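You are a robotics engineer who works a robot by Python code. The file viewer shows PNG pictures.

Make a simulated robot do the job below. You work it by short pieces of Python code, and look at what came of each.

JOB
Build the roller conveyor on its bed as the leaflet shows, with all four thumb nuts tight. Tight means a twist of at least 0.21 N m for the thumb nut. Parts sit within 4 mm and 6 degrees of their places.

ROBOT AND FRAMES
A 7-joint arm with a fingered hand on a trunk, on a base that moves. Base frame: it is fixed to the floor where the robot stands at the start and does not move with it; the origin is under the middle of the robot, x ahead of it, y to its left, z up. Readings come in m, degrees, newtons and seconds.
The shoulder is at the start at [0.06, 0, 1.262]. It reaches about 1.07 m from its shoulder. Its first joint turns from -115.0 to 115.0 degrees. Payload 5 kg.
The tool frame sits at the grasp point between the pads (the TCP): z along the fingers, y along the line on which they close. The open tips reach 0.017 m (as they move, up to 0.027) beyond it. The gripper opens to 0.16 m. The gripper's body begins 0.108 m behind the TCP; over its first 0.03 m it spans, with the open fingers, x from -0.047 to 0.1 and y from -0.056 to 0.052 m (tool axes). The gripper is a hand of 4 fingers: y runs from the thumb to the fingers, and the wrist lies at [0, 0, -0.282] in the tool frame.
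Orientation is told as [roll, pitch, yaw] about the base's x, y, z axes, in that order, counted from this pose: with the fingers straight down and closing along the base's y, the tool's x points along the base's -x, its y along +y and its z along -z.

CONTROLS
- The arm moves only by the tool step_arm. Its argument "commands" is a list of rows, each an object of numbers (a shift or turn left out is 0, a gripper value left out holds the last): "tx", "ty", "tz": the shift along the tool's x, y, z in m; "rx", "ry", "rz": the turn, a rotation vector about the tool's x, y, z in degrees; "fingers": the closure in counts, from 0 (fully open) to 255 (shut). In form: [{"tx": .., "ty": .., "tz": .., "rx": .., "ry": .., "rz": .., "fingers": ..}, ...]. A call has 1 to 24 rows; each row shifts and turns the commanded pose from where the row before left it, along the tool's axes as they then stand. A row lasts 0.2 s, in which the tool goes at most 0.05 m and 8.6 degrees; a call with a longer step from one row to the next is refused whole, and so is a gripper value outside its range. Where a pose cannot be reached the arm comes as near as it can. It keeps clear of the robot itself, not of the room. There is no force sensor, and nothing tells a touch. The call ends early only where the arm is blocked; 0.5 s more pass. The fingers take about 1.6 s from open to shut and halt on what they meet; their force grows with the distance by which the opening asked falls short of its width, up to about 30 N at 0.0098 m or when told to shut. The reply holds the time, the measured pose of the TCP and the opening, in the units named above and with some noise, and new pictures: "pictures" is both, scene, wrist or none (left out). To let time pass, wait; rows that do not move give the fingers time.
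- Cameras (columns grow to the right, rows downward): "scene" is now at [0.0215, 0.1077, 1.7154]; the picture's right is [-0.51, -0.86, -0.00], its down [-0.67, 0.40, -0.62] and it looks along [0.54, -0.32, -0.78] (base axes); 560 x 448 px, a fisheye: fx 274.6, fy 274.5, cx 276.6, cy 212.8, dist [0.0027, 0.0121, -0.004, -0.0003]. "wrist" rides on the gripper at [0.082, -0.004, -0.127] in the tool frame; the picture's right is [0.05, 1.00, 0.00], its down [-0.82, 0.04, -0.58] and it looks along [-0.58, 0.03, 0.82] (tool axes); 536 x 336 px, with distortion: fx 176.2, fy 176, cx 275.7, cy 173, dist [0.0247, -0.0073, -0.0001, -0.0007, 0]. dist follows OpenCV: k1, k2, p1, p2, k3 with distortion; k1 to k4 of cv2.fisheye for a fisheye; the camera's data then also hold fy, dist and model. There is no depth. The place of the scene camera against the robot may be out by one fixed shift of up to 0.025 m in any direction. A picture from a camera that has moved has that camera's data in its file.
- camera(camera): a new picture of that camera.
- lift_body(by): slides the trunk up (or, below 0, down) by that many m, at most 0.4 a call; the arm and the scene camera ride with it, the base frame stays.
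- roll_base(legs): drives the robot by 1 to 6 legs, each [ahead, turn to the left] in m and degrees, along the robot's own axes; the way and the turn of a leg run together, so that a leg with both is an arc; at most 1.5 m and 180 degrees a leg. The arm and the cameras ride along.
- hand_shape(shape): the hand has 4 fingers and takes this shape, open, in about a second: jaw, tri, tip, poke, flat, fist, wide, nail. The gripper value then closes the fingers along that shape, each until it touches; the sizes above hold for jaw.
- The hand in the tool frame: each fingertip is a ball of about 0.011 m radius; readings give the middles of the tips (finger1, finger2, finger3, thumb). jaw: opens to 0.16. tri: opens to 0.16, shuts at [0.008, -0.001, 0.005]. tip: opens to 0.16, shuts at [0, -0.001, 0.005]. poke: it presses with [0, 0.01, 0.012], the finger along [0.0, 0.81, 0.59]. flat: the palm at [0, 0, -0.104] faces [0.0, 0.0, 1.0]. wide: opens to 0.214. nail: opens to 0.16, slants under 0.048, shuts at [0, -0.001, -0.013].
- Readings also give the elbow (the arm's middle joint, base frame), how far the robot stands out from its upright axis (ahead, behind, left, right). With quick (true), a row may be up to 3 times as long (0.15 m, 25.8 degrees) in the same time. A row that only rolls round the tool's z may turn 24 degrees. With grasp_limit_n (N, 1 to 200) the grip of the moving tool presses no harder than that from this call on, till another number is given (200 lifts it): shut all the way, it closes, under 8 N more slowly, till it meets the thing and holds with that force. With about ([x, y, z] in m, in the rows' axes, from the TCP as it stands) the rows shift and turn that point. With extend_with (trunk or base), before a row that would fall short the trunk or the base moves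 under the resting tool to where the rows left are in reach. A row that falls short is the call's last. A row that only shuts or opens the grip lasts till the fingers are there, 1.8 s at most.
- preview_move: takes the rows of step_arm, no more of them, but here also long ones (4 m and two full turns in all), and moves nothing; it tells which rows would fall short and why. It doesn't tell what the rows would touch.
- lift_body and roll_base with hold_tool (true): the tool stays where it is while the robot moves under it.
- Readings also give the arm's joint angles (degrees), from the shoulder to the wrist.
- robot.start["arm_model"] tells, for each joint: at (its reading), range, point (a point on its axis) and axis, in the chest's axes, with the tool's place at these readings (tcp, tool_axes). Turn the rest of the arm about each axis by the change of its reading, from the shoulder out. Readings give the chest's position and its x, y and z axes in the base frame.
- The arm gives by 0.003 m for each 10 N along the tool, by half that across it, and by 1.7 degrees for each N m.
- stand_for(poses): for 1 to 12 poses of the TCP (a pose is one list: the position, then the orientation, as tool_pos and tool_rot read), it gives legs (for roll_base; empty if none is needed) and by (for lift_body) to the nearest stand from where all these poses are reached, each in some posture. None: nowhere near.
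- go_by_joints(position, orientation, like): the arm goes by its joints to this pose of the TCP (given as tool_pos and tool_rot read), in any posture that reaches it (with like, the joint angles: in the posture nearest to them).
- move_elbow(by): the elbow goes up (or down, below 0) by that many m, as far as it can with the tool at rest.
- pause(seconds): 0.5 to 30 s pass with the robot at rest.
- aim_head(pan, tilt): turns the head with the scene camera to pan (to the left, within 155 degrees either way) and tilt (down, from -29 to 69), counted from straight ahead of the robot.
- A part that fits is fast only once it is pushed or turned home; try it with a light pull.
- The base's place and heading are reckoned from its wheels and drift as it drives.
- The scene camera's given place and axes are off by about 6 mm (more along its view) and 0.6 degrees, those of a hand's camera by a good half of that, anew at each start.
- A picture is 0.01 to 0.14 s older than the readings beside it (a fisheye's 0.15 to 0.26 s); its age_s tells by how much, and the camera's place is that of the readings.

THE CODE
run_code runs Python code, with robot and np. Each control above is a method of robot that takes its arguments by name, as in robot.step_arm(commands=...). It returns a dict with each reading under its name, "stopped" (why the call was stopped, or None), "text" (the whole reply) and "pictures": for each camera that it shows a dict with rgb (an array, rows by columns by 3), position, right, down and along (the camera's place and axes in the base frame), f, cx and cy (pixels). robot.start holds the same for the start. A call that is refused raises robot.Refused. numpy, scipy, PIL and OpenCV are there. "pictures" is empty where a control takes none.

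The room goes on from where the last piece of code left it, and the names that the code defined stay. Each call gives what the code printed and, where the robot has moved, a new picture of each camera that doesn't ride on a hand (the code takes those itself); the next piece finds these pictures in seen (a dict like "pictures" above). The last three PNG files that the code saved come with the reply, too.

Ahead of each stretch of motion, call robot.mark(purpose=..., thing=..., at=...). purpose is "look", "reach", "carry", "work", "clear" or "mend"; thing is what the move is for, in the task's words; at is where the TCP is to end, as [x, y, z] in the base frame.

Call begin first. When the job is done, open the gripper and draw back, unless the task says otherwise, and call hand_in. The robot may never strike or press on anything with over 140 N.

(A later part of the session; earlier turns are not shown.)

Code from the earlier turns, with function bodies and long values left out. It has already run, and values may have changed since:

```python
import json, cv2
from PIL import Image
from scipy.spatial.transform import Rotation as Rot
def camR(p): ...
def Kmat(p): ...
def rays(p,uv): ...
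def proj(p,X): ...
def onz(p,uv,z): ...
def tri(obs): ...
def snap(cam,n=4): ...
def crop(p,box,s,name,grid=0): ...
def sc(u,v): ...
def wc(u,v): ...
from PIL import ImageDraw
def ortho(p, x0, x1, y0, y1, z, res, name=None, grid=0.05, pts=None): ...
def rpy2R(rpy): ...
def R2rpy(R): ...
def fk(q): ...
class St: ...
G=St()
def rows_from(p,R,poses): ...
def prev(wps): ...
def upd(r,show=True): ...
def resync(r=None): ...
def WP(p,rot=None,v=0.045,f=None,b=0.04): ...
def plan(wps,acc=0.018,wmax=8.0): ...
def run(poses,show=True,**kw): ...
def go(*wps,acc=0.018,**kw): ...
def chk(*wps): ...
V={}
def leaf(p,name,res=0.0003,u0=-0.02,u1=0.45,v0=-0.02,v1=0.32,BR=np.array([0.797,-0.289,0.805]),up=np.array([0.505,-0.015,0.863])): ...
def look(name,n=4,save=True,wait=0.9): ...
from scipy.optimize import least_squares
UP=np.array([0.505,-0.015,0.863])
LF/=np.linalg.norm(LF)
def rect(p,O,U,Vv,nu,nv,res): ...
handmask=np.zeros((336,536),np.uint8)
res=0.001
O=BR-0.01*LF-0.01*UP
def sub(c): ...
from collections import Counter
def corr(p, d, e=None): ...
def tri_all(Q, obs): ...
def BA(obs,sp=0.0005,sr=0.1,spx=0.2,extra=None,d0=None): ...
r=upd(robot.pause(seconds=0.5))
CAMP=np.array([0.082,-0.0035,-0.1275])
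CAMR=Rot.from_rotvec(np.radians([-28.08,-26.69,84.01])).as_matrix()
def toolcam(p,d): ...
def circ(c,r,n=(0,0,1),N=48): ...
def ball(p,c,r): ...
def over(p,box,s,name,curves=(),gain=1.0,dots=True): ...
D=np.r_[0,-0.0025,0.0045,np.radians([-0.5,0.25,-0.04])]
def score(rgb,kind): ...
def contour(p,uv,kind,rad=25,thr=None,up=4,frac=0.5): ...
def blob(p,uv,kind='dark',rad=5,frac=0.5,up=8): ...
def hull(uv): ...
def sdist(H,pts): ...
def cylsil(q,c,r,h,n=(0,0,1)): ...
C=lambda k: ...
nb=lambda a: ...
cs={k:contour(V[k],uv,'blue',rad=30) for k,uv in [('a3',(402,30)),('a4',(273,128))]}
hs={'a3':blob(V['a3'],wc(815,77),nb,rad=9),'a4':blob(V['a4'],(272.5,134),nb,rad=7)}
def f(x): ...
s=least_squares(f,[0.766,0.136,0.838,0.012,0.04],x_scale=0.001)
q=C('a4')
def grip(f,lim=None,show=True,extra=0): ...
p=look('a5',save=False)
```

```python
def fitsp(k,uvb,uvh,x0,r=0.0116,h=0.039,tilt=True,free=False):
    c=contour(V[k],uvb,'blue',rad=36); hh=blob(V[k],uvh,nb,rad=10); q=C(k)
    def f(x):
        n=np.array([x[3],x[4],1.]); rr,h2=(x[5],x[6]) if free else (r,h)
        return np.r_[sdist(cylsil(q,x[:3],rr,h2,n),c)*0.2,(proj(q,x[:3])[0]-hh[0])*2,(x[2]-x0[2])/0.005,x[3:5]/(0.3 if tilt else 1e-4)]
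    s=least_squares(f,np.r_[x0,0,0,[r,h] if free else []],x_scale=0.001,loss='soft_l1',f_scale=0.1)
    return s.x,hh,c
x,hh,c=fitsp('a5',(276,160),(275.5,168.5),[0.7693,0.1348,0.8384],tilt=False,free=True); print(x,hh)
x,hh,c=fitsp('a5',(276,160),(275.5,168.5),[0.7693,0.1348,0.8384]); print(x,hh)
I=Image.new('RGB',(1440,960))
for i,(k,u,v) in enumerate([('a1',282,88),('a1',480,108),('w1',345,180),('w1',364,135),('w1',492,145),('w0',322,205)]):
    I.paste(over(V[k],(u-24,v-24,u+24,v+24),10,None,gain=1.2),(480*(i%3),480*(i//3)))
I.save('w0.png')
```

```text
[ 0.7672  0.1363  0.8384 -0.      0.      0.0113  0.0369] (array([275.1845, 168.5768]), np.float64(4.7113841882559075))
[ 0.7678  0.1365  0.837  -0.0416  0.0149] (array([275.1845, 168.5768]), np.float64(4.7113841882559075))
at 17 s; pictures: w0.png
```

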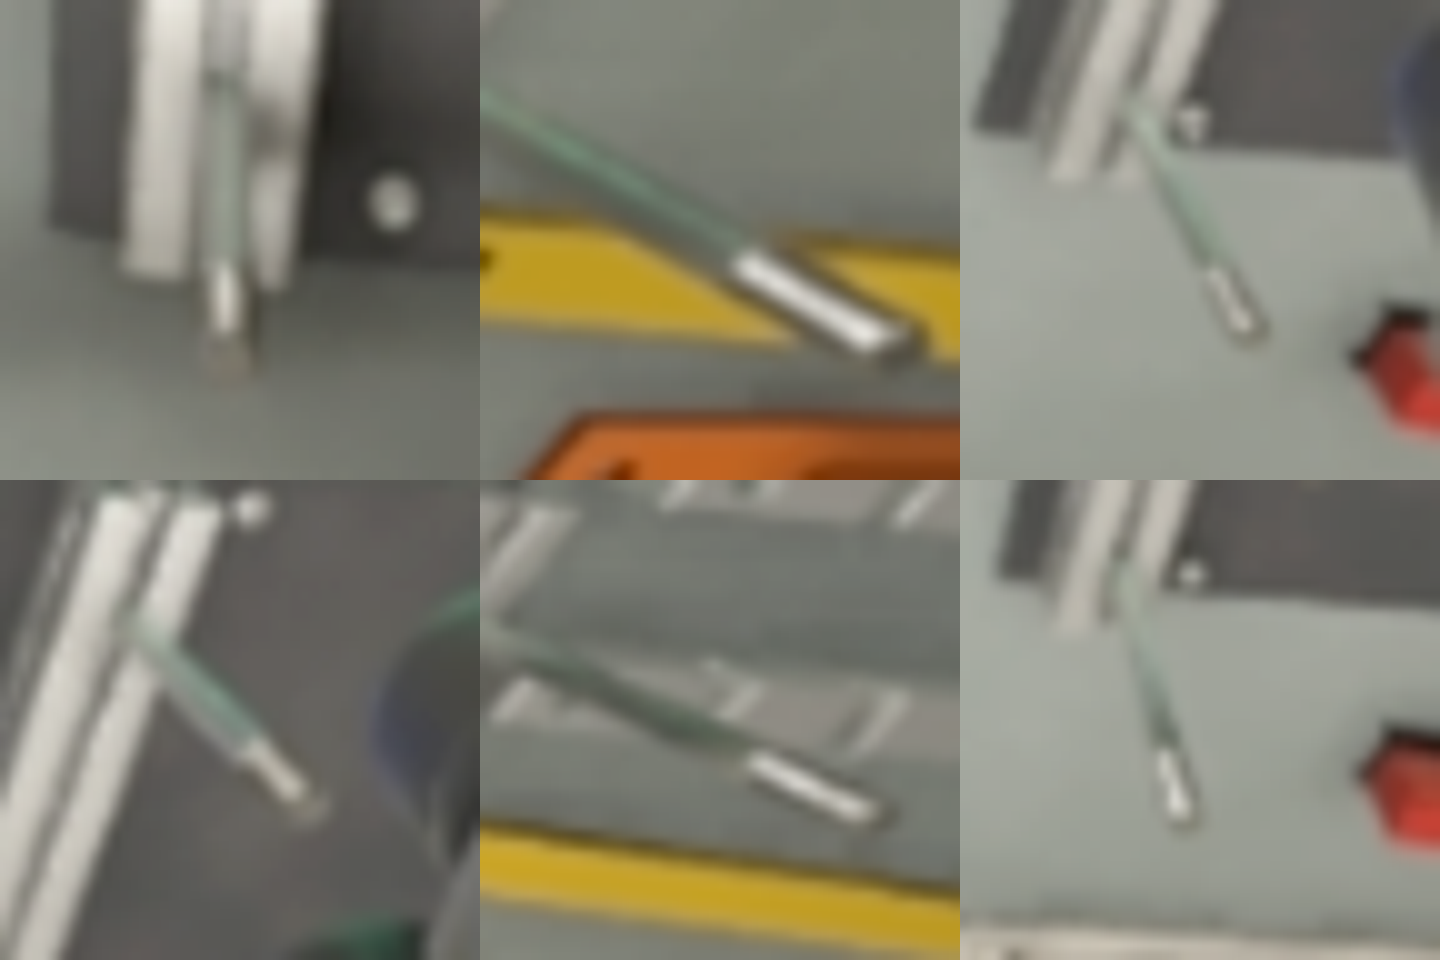

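```python
FR,e=tri([(C('a1'),(280.2,99.0)),(C('w1'),(349.0,188.3)),(C('w0'),(319.5,214.0))]); print(FR,e)
print('NR',tri([(C('w1'),(370.5,143.0)),(C('w0'),wc(664,357))]))
FL=onz(C('a1'),[(497.0,117.7)],FR[2])[0]; NR=onz(C('w1'),[(370.5,143.0)],FR[2])[0]; NL=onz(C('w1'),[(507.0,153.7)],FR[2])[0]
print(FL,NR,NL,np.linalg.norm(FL-FR),np.linalg.norm(NL-NR),np.linalg.norm(NL-FL),np.linalg.norm(NR-FR))
robot.mark(purpose='carry',thing='spacer',at=[FL[0],FL[1],0.865])
go(WP([0.7715,0.1345,0.90],b=0.05),WP([0.68,0.075,0.995],b=0.05),WP([FL[0]+0.002,FL[1],0.992]))
p=look('a6',save=False); over(p,(170,60,390,220),6,'w0.png',gain=1.3); crop(p,(0,0,536,336),2,'w1.png')
```

```text
[ 0.5917 -0.2635  0.9326] [0.00010025002354116865, 0.00044355014448015773, 0.00035504221167522094]
NR (array([ 0.469 , -0.2588,  0.9342]), [0.001210310601560341, 0.0012103106015603994])
[0.603  0.0277 0.9326] [ 0.4706 -0.2566  0.9326] [0.4802 0.0334 0.9326] 0.29141666664831606 0.2900972575585183 0.12293423620614244 0.12131672361470118
t 19.7 pos [0.604, 0.0284, 0.9915] rot [0.1, 0.0, 0.0] open 0.0106 stop None
  q [12.7, 30.5, 26.5, 120.0, -33.8, 40.0, -70.2] base [0.0943, -0.0506, -0.1] chest [0.0944, -0.0534, 1.2614]
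  tips [[0.0298, 0.0058, 0.005], [-0.0001, 0.0185, 0.0057], [-0.0301, 0.0979, 0.0028], [-0.0004, -0.0191, 0.0026]]
  rows 9 meas-cmd mm [-1.   0.7 -0.5] deg [0.1 0.  0. ]
at 20 s; pictures: scene, w0.png, w1.png
```

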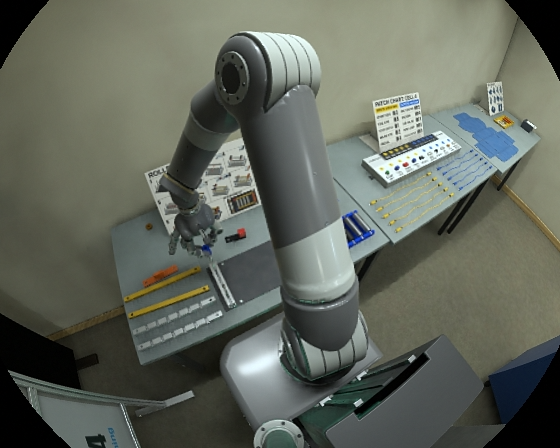

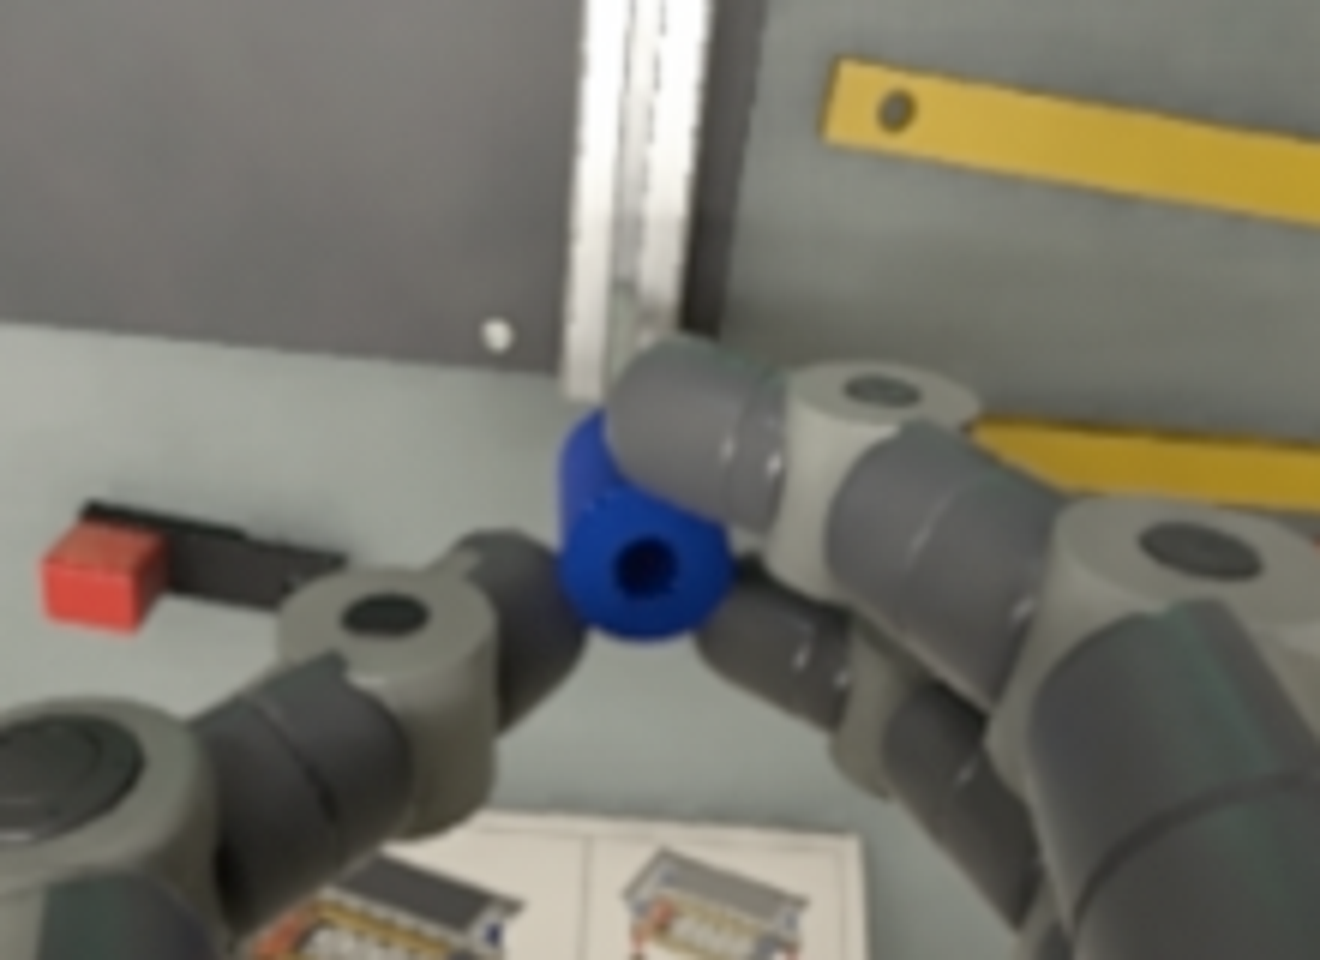

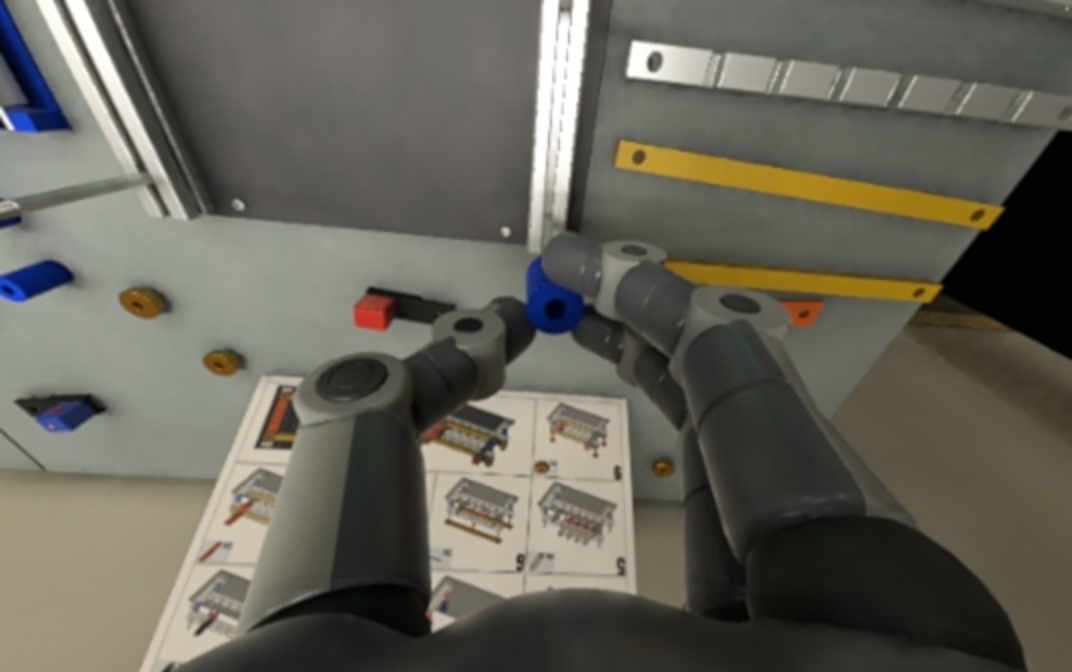

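```python
r=upd(robot.pause(seconds=0.5))
p=look('a6',8,save=False,wait=0)
k='a6'; c=contour(V[k],(276,155),'blue',rad=30); hh=blob(V[k],(277.3,154),nb,rad=9); q=C(k)
keep=~((c[:,0]>269.5)&(c[:,1]<150)); c=c[keep]
def f(x):
    n=np.array([x[3],x[4],1.])
    return np.r_[sdist(cylsil(q,x[:3],0.0113,0.038,n),c)*0.2,(proj(q,x[:3])[0]-hh[0])*2]
s=least_squares(f,[0.595,0.028,0.998,0,0],x_scale=0.001,loss='soft_l1',f_scale=0.1); x=s.x; print(x,hh,s.fun.std()/.2)
n=np.array([x[3],x[4],1.]);n/=np.linalg.norm(n)
over(p,(245,100,315,180),12,'w0.png',[(c[::4],(255,255,0)),(proj(q,circ(x[:3],0.0113,n)),(0,255,0)),(proj(q,circ(x[:3]-0.038*n,0.0113,n)),(255,0,0)),(proj(q,circ(FL,0.003,N=12)),(255,0,255)),(proj(q,circ(FL-[0,0,0.1],0.003,N=12)),(255,0,255))],gain=1.3)
S=snap('scene',8); over(S,(180,225,230,275),18,'s0.png',gain=1.2)
```

```text
t 20.2 pos [0.6042, 0.0285, 0.9915] rot [0.0, 0.1, 0.0] open 0.0107 stop None
  q [12.7, 30.5, 26.5, 119.9, -33.8, 40.2, -70.3] base [0.0943, -0.0506, -0.1] chest [0.0943, -0.0534, 1.2614]
  tips [[0.0298, 0.0058, 0.005], [-0.0001, 0.0185, 0.0057], [-0.0294, 0.0939, 0.0054], [-0.0004, -0.0191, 0.0026]]
[ 0.5901  0.0308  0.9956 -0.1186  0.061 ] (array([277.3949, 154.3767]), np.float64(4.936658856042868)) 0.5156593894362643
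at 20 s; pictures: scene, w0.png, s0.png
```

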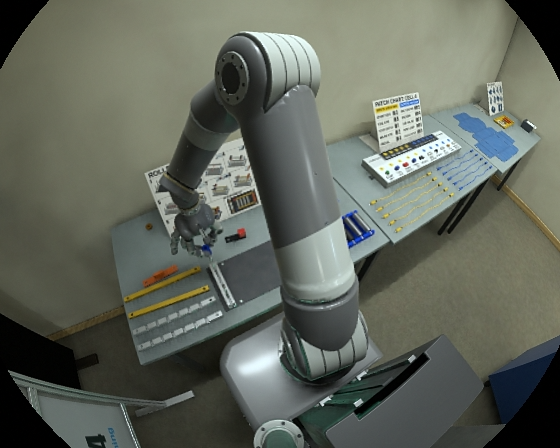

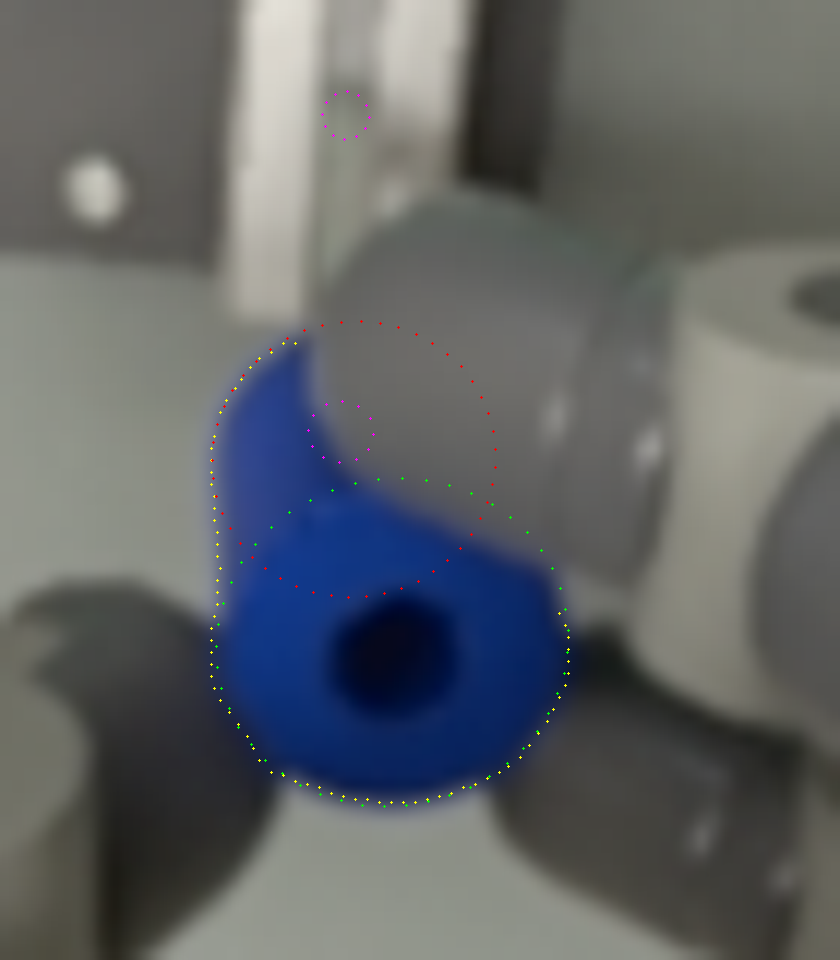

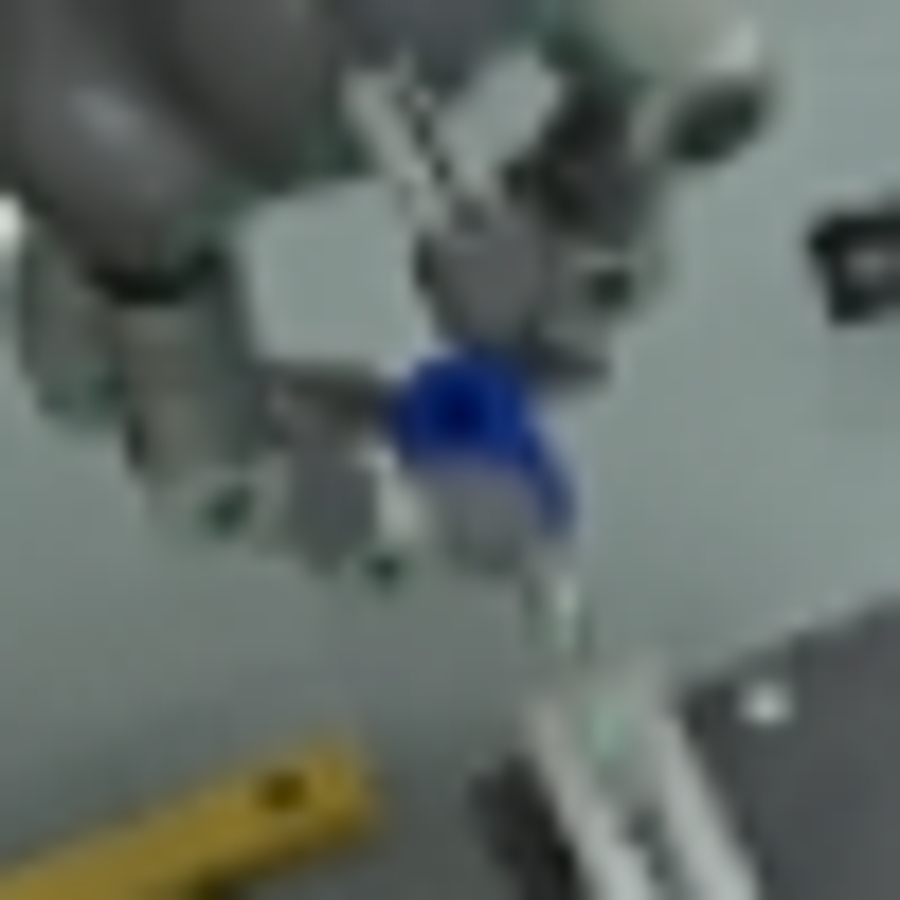

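```python
def leaftracks(keys):
    Rm={}
    for k in keys:
        im,uv=rect(V[k],O,LF,UP,450,320,res); g=cv2.cvtColor(im,cv2.COLOR_RGB2GRAY).astype(np.float32)
        g=cv2.GaussianBlur(g,(0,0),1.0); g=g/(cv2.GaussianBlur(g,(0,0),10)+1)
        m=cv2.remap(255-handmask,uv[...,0],uv[...,1],cv2.INTER_NEAREST)
        Rm[k]=(g,uv,cv2.erode(m,np.ones((21,21),np.uint8)))
    obs=[]
    for ref in ['a2','a3']:
        g,uv,m=Rm[ref]; mm=m.copy(); mm[:,:24]=0;mm[:,-26:]=0;mm[:24]=0;mm[-26:]=0
        if ref=='a2': mm[:,225:]=0
        else: mm[:,:225]=0
        for (x,y) in cv2.goodFeaturesToTrack(g,50,0.05,16,mask=mm).reshape(-1,2).astype(int):
            o=[(ref,proj(V[ref],O+x*res*LF+y*res*UP)[0])]
            for k in Rm:
                if k==ref or not Rm[k][2][y,x]: continue
                c=cv2.matchTemplate(Rm[k][0][y-22:y+23,x-22:x+23],g[y-11:y+12,x-11:x+12],cv2.TM_CCOEFF_NORMED); s=sub(c)
                if s and s[2]>0.85: o.append((k,proj(V[k],O+(x+s[0]-11)*res*LF+(y+s[1]-11)*res*UP)[0]))
            if len(o)>1: obs.append(o)
    return obs
LT=leaftracks(['a1','a2','a3','a4','a6']); print(Counter(k for o in LT for k,_ in o))
LM={}
def add(name,k,uv,kind=None,rad=5):
    if kind is not None: uv,rr=blob(V[k],uv,kind,rad)
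    LM.setdefault(name,{})[k]=np.array(uv,float)
nr=lambda a:-a[...,0]
for k,uv in [('w0',(641,380)),('w1',(691,336)),('a1',(594,168)),('a6',(238,205))]: 
    if k!='w1': add('sFR',k,wc(*uv),'light',5)
for k,uv in [('a1',(820,189)),('a6',(505,231))]: add('sFL',k,wc(*uv),'light',5)
for k,uv in [('w0',(670,293)),('w1',(730,228))]: add('sNR',k,wc(*uv),'light',3)
for k,uv in [('a1',(993,121)),('a6',(638,157)),('w1',(923,317))]: add('y1R',k,wc(*uv),nr,7 if k!='w1' else 3)
for k,uv in [('a1',(938,264)),('a4',(614,119))]: add('eR',k,wc(*uv),nr,8 if k=='a4' else 4)
for nm,l in dict(nA=[('w0',(580,445)),('w1',(614,412)),('a1',(507,307)),('a6',(221,361))],nB=[('w0',(562,419)),('w1',(597,381)),('a1',(468,256)),('a6',(143,302))],nC=[('w0',(462,418)),('w1',(488,380)),('a1',(302,253))],nD=[('a4',(613,437)),('a6',(663,466))]).items():
    for k,uv in l:
        c=contour(V[k],wc(*uv),'gold',rad=16); M=cv2.moments(c.astype(np.float32)); add(nm,k,(M['m10']/M['m00'],M['m01']/M['m00']))
for k,uv in [('a1',(280.2,99.0)),('w1',(349.0,188.3)),('w0',(319.5,214.0))]: add('FR',k,uv)
for k in('a3','a4'): add('sp0',k,hs[k][0])
def tracks(): 
    ns=[n for n in LM if len(LM[n])>1]; return ns,[list(LM[n].items()) for n in ns]
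ns,T=tracks()
x,Q,X=BA(T+LT,sp=0.0004,sr=0.08,d0=D)
for n,Xi in zip(ns,X): print(n,Xi,{k:np.round(proj(Q[k],Xi)[0]-uv,2).tolist() for k,uv in LM[n].items()})
```

```text
Counter({'a2': 54, 'a3': 53, 'a1': 35, 'a6': 24, 'a4': 8})
mount mm [-0.1619 -0.5152  3.9155] +- [3.9904 1.2517 1.5146] deg [-0.3084  0.1336 -0.02  ] +- [0.156  0.077  0.1137] rms px 0.04684727304355373 med 0.02293766601975733
   a1 [-0.12  0.13  0.23] [ 0.02 -0.03  0.07]
   a2 [-0.   -0.22 -0.19] [ 0.06 -0.02 -0.07]
   a3 [0.14 0.16 0.17] [-0.01 -0.01  0.03]
   a4 [-0.28  0.15 -0.14] [ 0.03  0.05 -0.01]
   a6 [ 0.32 -0.3  -0.  ] [-0.12 -0.05  0.03]
   w0 [-0.07  0.05 -0.06] [-0.01  0.02  0.04]
   w1 [ 0.01  0.03 -0.01] [ 0.05  0.04 -0.06]
sFR [ 0.6157 -0.2295  0.8047] {'w0': [-0.02, 0.03], 'a1': [0.02, -0.09], 'a6': [0.03, 0.09]}
sFL [ 0.6249 -0.0099  0.8035] {'a1': [-0.06, 0.14], 'a6': [0.0, -0.08]}
sNR [ 0.4505 -0.2218  0.8013] {'w0': [-0.03, -0.02], 'w1': [0.03, 0.02]}
y1R [0.5607 0.0936 0.8119] {'a1': [-0.01, -0.14], 'a6': [0.01, 0.02], 'w1': [0.02, 0.12]}
eR [0.6984 0.168  0.8051] {'a1': [-0.01, 0.01], 'a4': [0.0, -0.0]}
nA [ 0.7841 -0.3186  0.8103] {'w0': [0.02, 0.0], 'w1': [-0.03, -0.09], 'a1': [0.02, -0.06], 'a6': [-0.05, 0.18]}
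nB [ 0.7132 -0.3588  0.8098] {'w0': [-0.01, 0.05], 'w1': [-0.01, -0.09], 'a1': [0.02, -0.09], 'a6': [-0.02, 0.21]}
nC [ 0.7212 -0.5426  0.8095] {'w0': [0.01, 0.07], 'w1': [-0.01, -0.08], 'a1': [0.01, 0.02]}
nD [0.9459 0.2056 0.8105] {'a4': [0.01, -0.01], 'a6': [-0.01, 0.02]}
FR [ 0.5933 -0.2636  0.9313] {'a1': [-0.04, 0.01], 'w1': [0.03, 0.1], 'w0': [0.07, -0.13]}
sp0 [0.7695 0.1348 0.8392] {'a3': [-0.01, 0.04], 'a4': [0.0, -0.02]}
at 20 s; pictures: none, as the robot has not moved
```

```python
D=x[:6].copy(); PE={k:x[6+6*i:12+6*i] for i,k in enumerate(sorted(Q))}
C=lambda k: corr(V[k],D,PE.get(k))
ey=np.array([0.0419,0.9991,0]); ex=np.array([0.9991,-0.0419,0])
FR=X[ns.index('FR')].copy(); FL=FR+0.29*ey; NR=FR-0.122*ex; NL=FL-0.122*ex
print(FL,onz(C('a1'),[(497.0,117.7)],FR[2]),tri([(C('a1'),(497.0,117.7)),(C('a6'),(273.4,109.0))]))
def studcv(q,S,col=(255,0,255)): return [(proj(q,circ(S-[0,0,dz],0.003,N=14)),col) for dz in (0,0.02,0.06,0.098)]
I=Image.new('RGB',(1440,960))
for i,(k,S,dz) in enumerate([('a1',FR,0.04),('a1',FL,0.02),('a6',FL,0.07),('a6',FR,0.07),('w1',NR,0.04),('w1',NL,0.03)]):
    u,v=proj(C(k),S-[0,0,dz])[0].astype(int)
    I.paste(over(V[k],(u-24,v-24,u+24,v+24),10,None,studcv(C(k),S),gain=1.2),(480*(i%3),480*(i//3)))
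I.save('w0.png')
# spacer size from the three views where it stood on the table
cs={k:contour(V[k],uv,'blue',rad=36) for k,uv in [('a3',(402,30)),('a4',(273,128))]}
def f(x): return np.concatenate([sdist(cylsil(C(k),x[:3],x[3],x[4]),c)*0.2 for k,c in cs.items()]+[(proj(C(k),x[:3])[0]-h[0])*2 for k,h in hs.items()])
s=least_squares(f,[0.766,0.136,0.838,0.012,0.04],x_scale=0.001); print(s.x,s.fun.std()/0.2)
print(fitsp('a5',(276,160),(275.5,168.5),[0.7693,0.1348,0.8392],tilt=False,free=True)[0])
```

```text
[0.6055 0.0261 0.9313] [[0.6047 0.0311 0.9313]] (array([0.5891, 0.024 , 0.9346]), [0.013088849995510436, 0.013088849995510342])
[0.7694 0.1345 0.8401 0.0116 0.038 ] 0.5812561804851215
[ 0.7685  0.136   0.8392 -0.      0.      0.0114  0.0372]
at 20 s; pictures: w0.png
```

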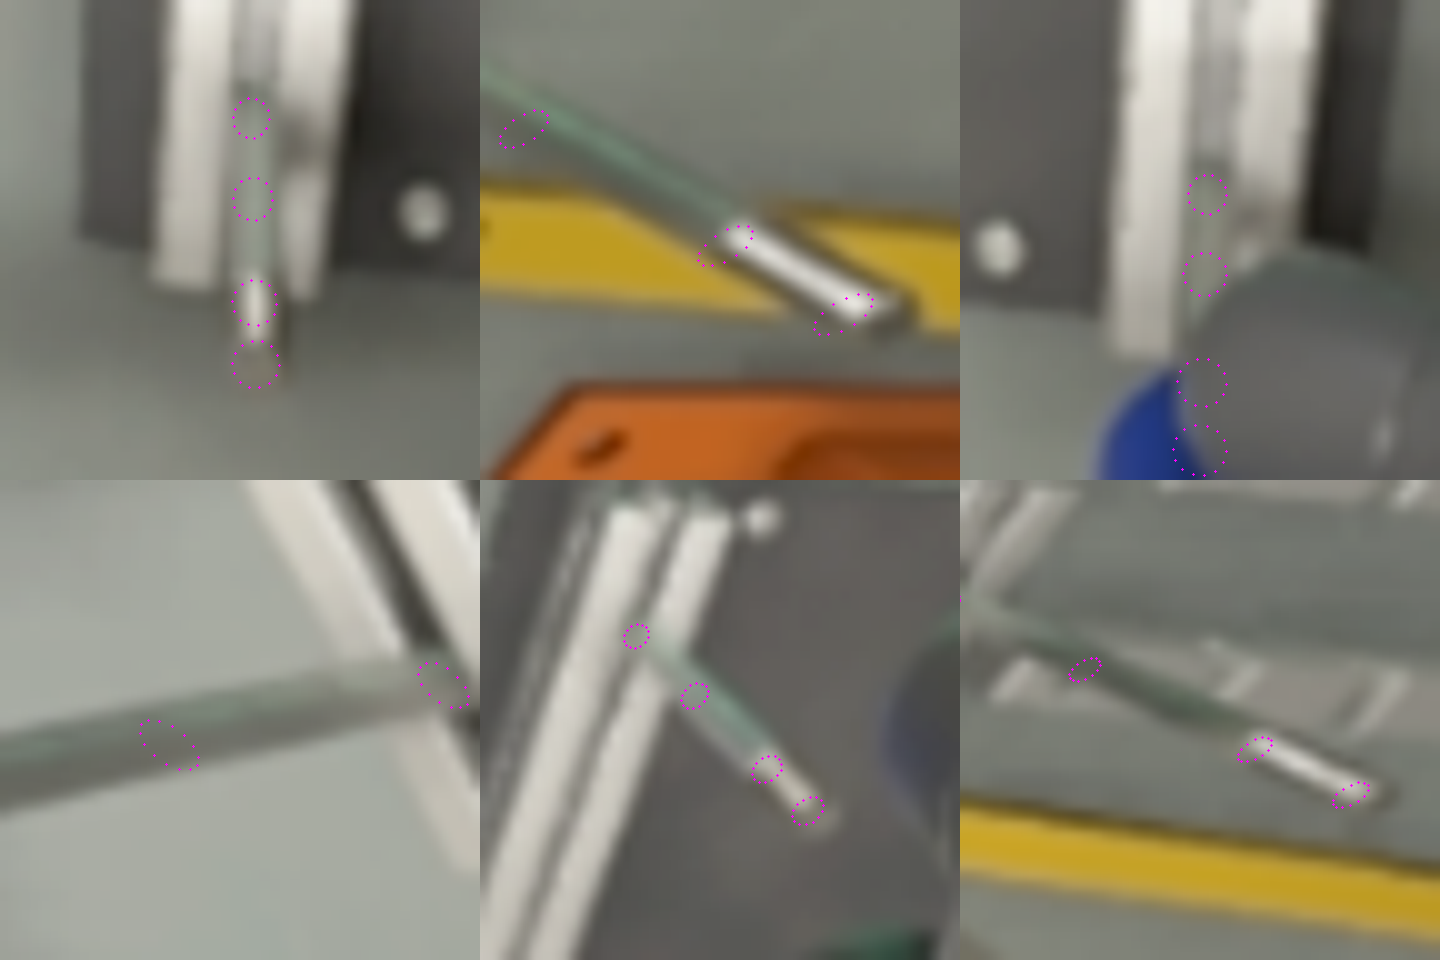

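```python
def strip(k,S,z0=0.825,z1=0.95,w=0.011,res=0.000125,gain=1.2,lab=''):
    q=C(k); d=S-q['position']; d[2]=0; d/=np.linalg.norm(d); lat=np.array([d[1],-d[0],0])
    n=int(2*w/res); m=int((z1-z0)/res)
    im,uv=rect(q,np.array([S[0],S[1],z1])-w*lat,lat,np.array([0,0,-1.]),n,m,res)
    im=np.clip(255*(im/255.)**(1/gain),0,255).astype(np.uint8); I=Image.fromarray(im); dr=ImageDraw.Draw(I)
    for z in np.arange(np.ceil(z0*200)/200,z1,0.005):
        v=(z1-z)/res
        for o in(-0.003,0,0.003): u=(w+o)/res; dr.ellipse([u-1,v-1,u+1,v+1],fill=(255,0,255))
        dr.text((0,v-5),'%d'%round(z*1000),fill=(255,255,0))
    dr.text((40,0),'%s %s (%.2f,%.2f)'%(lab,k,lat[0],lat[1]),fill=(255,0,0))
    return I,im,lat
def strips(L,name,**kw):
    Is=[strip(k,S,lab=lab,**kw)[0] for lab,k,S in L]; I=Image.new('RGB',(sum(i.width+4 for i in Is),Is[0].height)); u=0
    for i in Is: I.paste(i,(u,0)); u+=i.width+4
    I.save(name)
FL=np.array([0.6043,0.0268,0.9345])
strips([('FL','a1',FL),('FL','a6',FL),('FR','a1',FR),('FR','a6',FR),('FR','w1',FR),('NR','w1',NR),('NR','w0',NR),('NL','w1',NL)],'w0.png')
```

```text
at 20 s; pictures: w0.png
```

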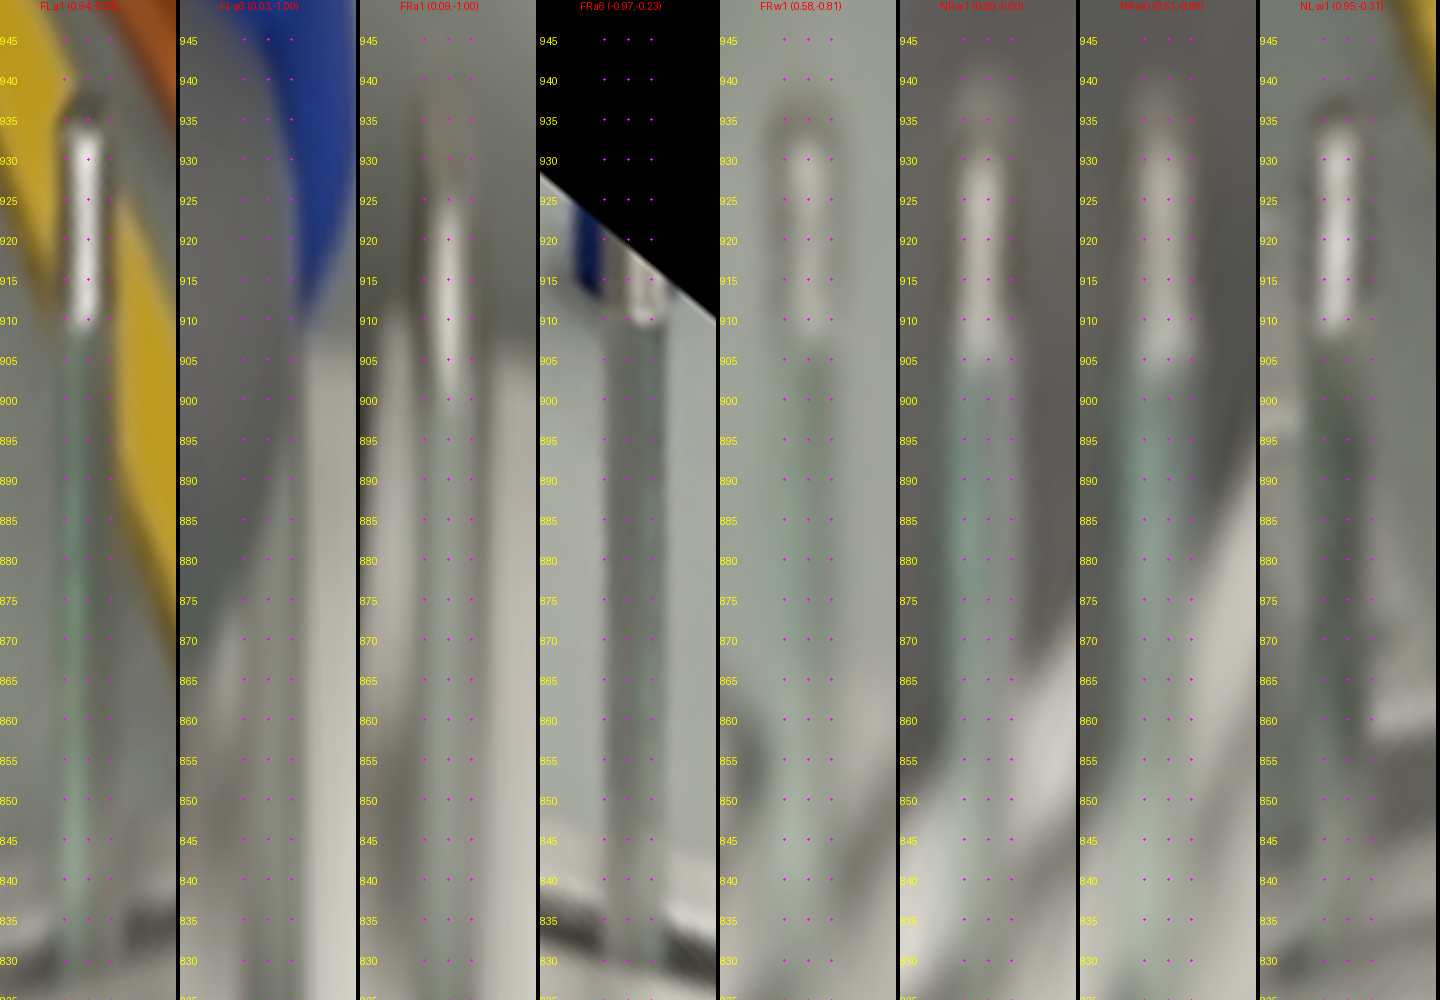

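```python
from scipy.ndimage import map_coordinates
ZT=0.9363
FR=np.array([0.5923,-0.2638,ZT]);FL=np.array([0.6039,0.0262,ZT]); ey=(FL-FR)/np.linalg.norm(FL-FR); ex=np.array([ey[1],-ey[0],0]); NR=FR-0.122*ex; NL=FL-0.122*ex
def edges(p,pts,nrm,L=3.0,minc=12,kind=None):
    t=np.linspace(-L,L,int(L*8)+1); P=pts[:,None,:]+t[None,:,None]*nrm[:,None,:]
    img=p['rgb'].astype(np.float32)
    pr=np.stack([map_coordinates(img[...,c],[P[...,1],P[...,0]],order=3,mode='nearest') for c in range(3)],-1)
    a=pr[:,:3].mean(1);b=pr[:,-3:].mean(1); d=b-a
    if kind is not None: w=np.array(kind,float)[None].repeat(len(pts),0)
    else: w=d
    s=((pr-a[:,None])*w[:,None]).sum(-1)/((d*w).sum(-1)[:,None]+1e-6); con=abs((d*w).sum(-1))/np.linalg.norm(w+1e-9,axis=1)
    off=np.full(len(pts),np.nan)
    for i in range(len(pts)):
        j=np.where((s[i,:-1]<0.5)&(s[i,1:]>=0.5))[0]
        if len(j)==1 and con[i]>minc: j=j[0]; off[i]=t[j]+(0.5-s[i,j])/(s[i,j+1]-s[i,j])*(t[1]-t[0])
    ok=~np.isnan(off); return pts+np.nan_to_num(off)[:,None]*nrm,ok,a,b
def resamp(H,step=1.0):
    Hc=np.r_[H,H[:1]]; s=np.r_[0,np.cumsum(np.linalg.norm(np.diff(Hc,axis=0),axis=1))]; u=np.arange(0,s[-1],step)
    f=lambda u:np.c_[np.interp(u%s[-1],s,Hc[:,0]),np.interp(u%s[-1],s,Hc[:,1])]
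    P=f(u);T=f(u+.5)-f(u-.5);T/=np.linalg.norm(T,axis=1)[:,None];N=np.c_[T[:,1],-T[:,0]]
    if ((P-P.mean(0))*N).sum()<0:N=-N
    return P,N
def isblue(a): return (a[:,2]-a[:,0]>0.45*a[:,2])&(a[:,2]>35)
SP=dict(r=0.0114,h=0.0375,rh=0.0045)
def fitspacer(k,c0,n0=(0,0),free=(),occ=None,zsig=0.01,tsig=0.3,save=None,q=None):
    q=q or C(k);p=V[k]; x=np.r_[c0,n0,SP['r'],SP['h'],SP['rh']]; x0=x.copy()
    sig=np.array([1,1,zsig,tsig,tsig]+[1e-2 if f in free else 1e-6 for f in('r','h','rh')])
    for it in range(4):
        n=np.r_[x[3:5],1]; P,N=resamp(cylsil(q,x[:3],x[5],x[6],n)); E,ok,a,b=edges(p,P,N,L=3.5 if it<2 else 2.5,kind=(-.5,-.5,1))
        ok&=isblue(a)&~isblue(b)
        if occ is not None: ok&=~occ(P)
        E=E[ok]
        P,N=resamp(hull(proj(q,circ(x[:3],x[7],n))),0.7); E2,ok,a,b=edges(p,P,N,L=2.5,minc=8); ok&=isblue(b); E2=E2[ok]
        def f(x):
            n=np.r_[x[3:5],1]
            return np.r_[sdist(cylsil(q,x[:3],x[5],x[6],n),E)/0.3,sdist(hull(proj(q,circ(x[:3],x[7],n))),E2)/0.6,(x-x0)/sig]
        s=least_squares(f,x,x_scale=0.001,loss='soft_l1'); x=s.x
    n=np.r_[x[3:5],1];n/=np.linalg.norm(n); bot=x[:3]-x[6]*n
    print(k,'top',x[:3],'tilt',x[3:5],'r,h,rh',x[5:],'bottom',bot,'rms',round(s.fun[:len(E)].std()*0.3,3),len(E),len(E2))
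    if save:
        u,v=proj(q,x[:3]-0.015*n)[0].astype(int)
        over(p,(u-40,v-45,u+40,v+35),11,save,[(E,(255,255,0)),(E2,(255,255,0)),(proj(q,circ(x[:3],x[5],n)),(0,255,0)),(proj(q,circ(bot,x[5],n)),(255,0,0))],gain=1.3)
    return x[:3],n,bot
for k in('a3','a4'): fitspacer(k,[0.7695,0.1348,0.8395],free=('r','h','rh'),zsig=1e-5,tsig=1e-5)
fitspacer('a5',[0.7685,0.136,0.8395],free=('r','h','rh'),zsig=1e-5,tsig=1e-5,save='w0.png')
fitspacer('a6',[0.5905,0.0308,0.9965],(-0.1,0.06),occ=lambda P:(P[:,0]>269.5)&(P[:,1]<150),save='w1.png')
```

```text
a3 top [0.7695 0.1347 0.8395] tilt [-0.  0.] r,h,rh [0.0115 0.039  0.0045] bottom [0.7695 0.1347 0.8005] rms 0.08 123 47
a4 top [0.7696 0.1346 0.8395] tilt [-0.  0.] r,h,rh [0.0115 0.0384 0.0042] bottom [0.7696 0.1346 0.8011] rms 0.183 82 33
a5 top [0.7682 0.1362 0.8395] tilt [-0. -0.] r,h,rh [0.0112 0.0381 0.0042] bottom [0.7682 0.1362 0.8014] rms 0.226 120 45
a6 top [0.5944 0.0304 0.9925] tilt [-0.0793  0.0724] r,h,rh [0.0114 0.0375 0.0045] bottom [0.5974 0.0276 0.9552] rms 0.143 75 49
at 20 s; pictures: w0.png, w1.png
```

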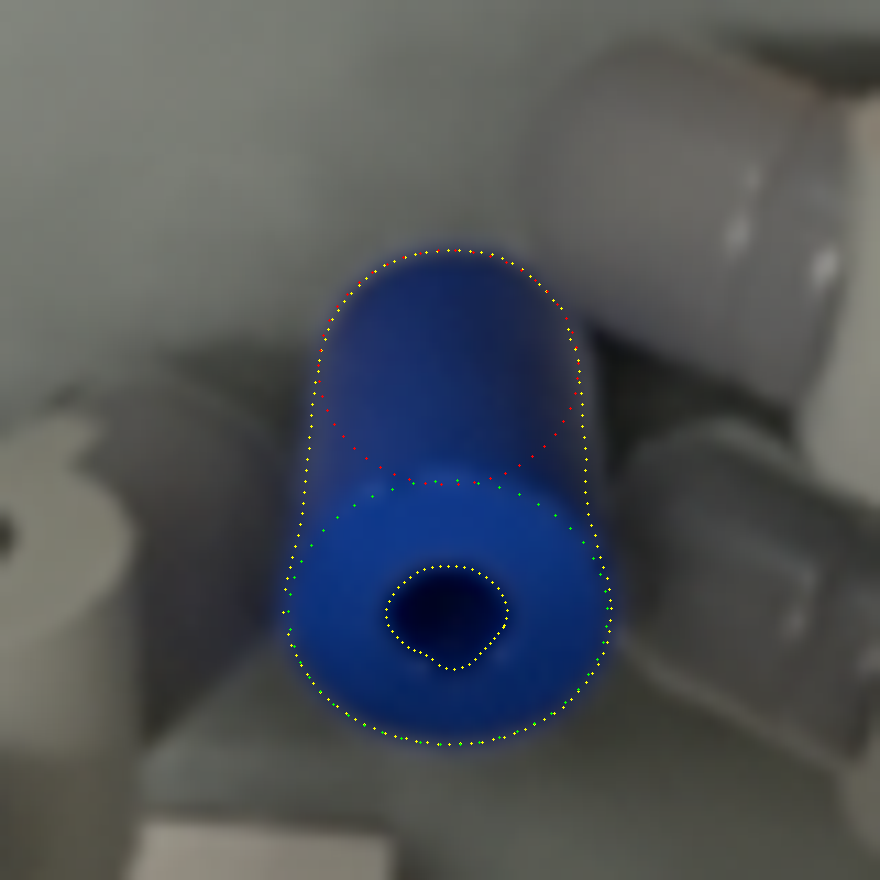

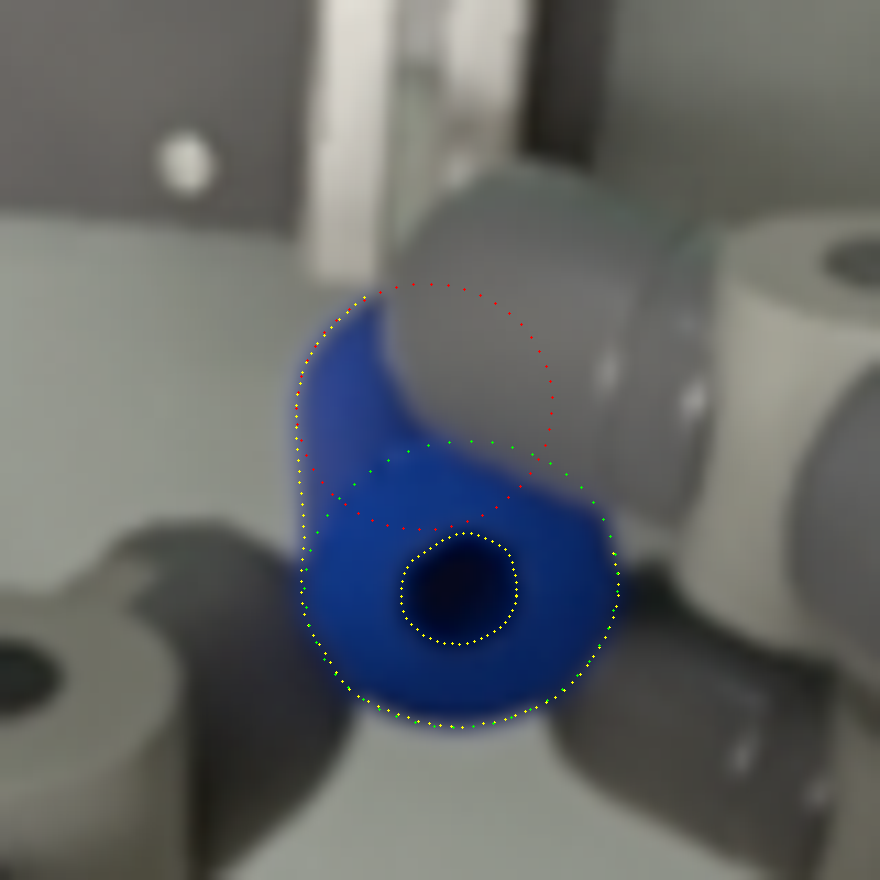

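```python
SP=dict(r=0.0112,h=0.0381,rh=0.0042)
top,n,bot=fitspacer('a6',[0.5925,0.0308,0.9945],(-0.1,0.06),occ=lambda P:(P[:,0]>269.5)&(P[:,1]<150))
def align(n,t=(0,0,1)):
    a=np.cross(n,t); s=np.linalg.norm(a); return Rot.from_rotvec(a/max(s,1e-12)*np.arcsin(min(1,s))).as_matrix()
def moved(pt,target,dR=np.eye(3),k=None):
    # commanded pose that brings the point pt (seen now) to target with turn dR
    cp=G.p if k is None else V[k]['cp']; cR=G.R if k is None else V[k]['cR']
    return np.array(target)+dR@(cp-pt), dR@cR
p2,R2=moved(bot,FL+[0,0,0.005],align(n)); print(p2,R2rpy(R2))
go(WP(p2,R2,v=0.015))
p=look('a7',6,save=False)
top,n,bot=fitspacer('a7',FL+[0,0,0.043],(0,0),occ=lambda P:(P[:,0]>269.5)&(P[:,1]<150),save='w0.png')
print(bot-FL, proj(C('a7'),X[ns.index('sFL')]), blob(p,proj(C('a7'),X[ns.index('sFL')])[0],'light',6))
```

```text
a6 top [0.593  0.0302 0.995 ] tilt [-0.0955  0.0707] r,h,rh [0.0112 0.0381 0.0042] bottom [0.5966 0.0276 0.9572] rms 0.142 75 47
[0.6156 0.0239 0.9751] [4.0419 5.4393 0.1921]
t 21.5 pos [0.6165, 0.0245, 0.9763] rot [4.0, 5.3, 0.2] open 0.0103 stop None
  q [17.2, 36.8, 28.8, 113.8, -31.3, 46.0, -79.2] base [0.0943, -0.0506, -0.1] chest [0.0941, -0.0532, 1.2615]
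  tips [[0.0297, 0.004, 0.0049], [-0.0001, 0.0185, 0.0057], [-0.0294, 0.0939, 0.0054], [0.0002, -0.0182, 0.0041]]
  rows 4 meas-cmd mm [0.9 0.6 1.2] deg [-0.04 -0.14  0.01]
a7 top [0.604  0.0254 0.9808] tilt [0.0391 0.0018] r,h,rh [0.0112 0.0381 0.0042] bottom [0.6025 0.0253 0.9427] rms 0.149 77 46
[-0.0014 -0.0009  0.0064] [[247.2583 121.7714]] (array([246.2785, 121.0937]), np.float64(2.1587625338164362))
at 21 s; pictures: scene, w0.png
```

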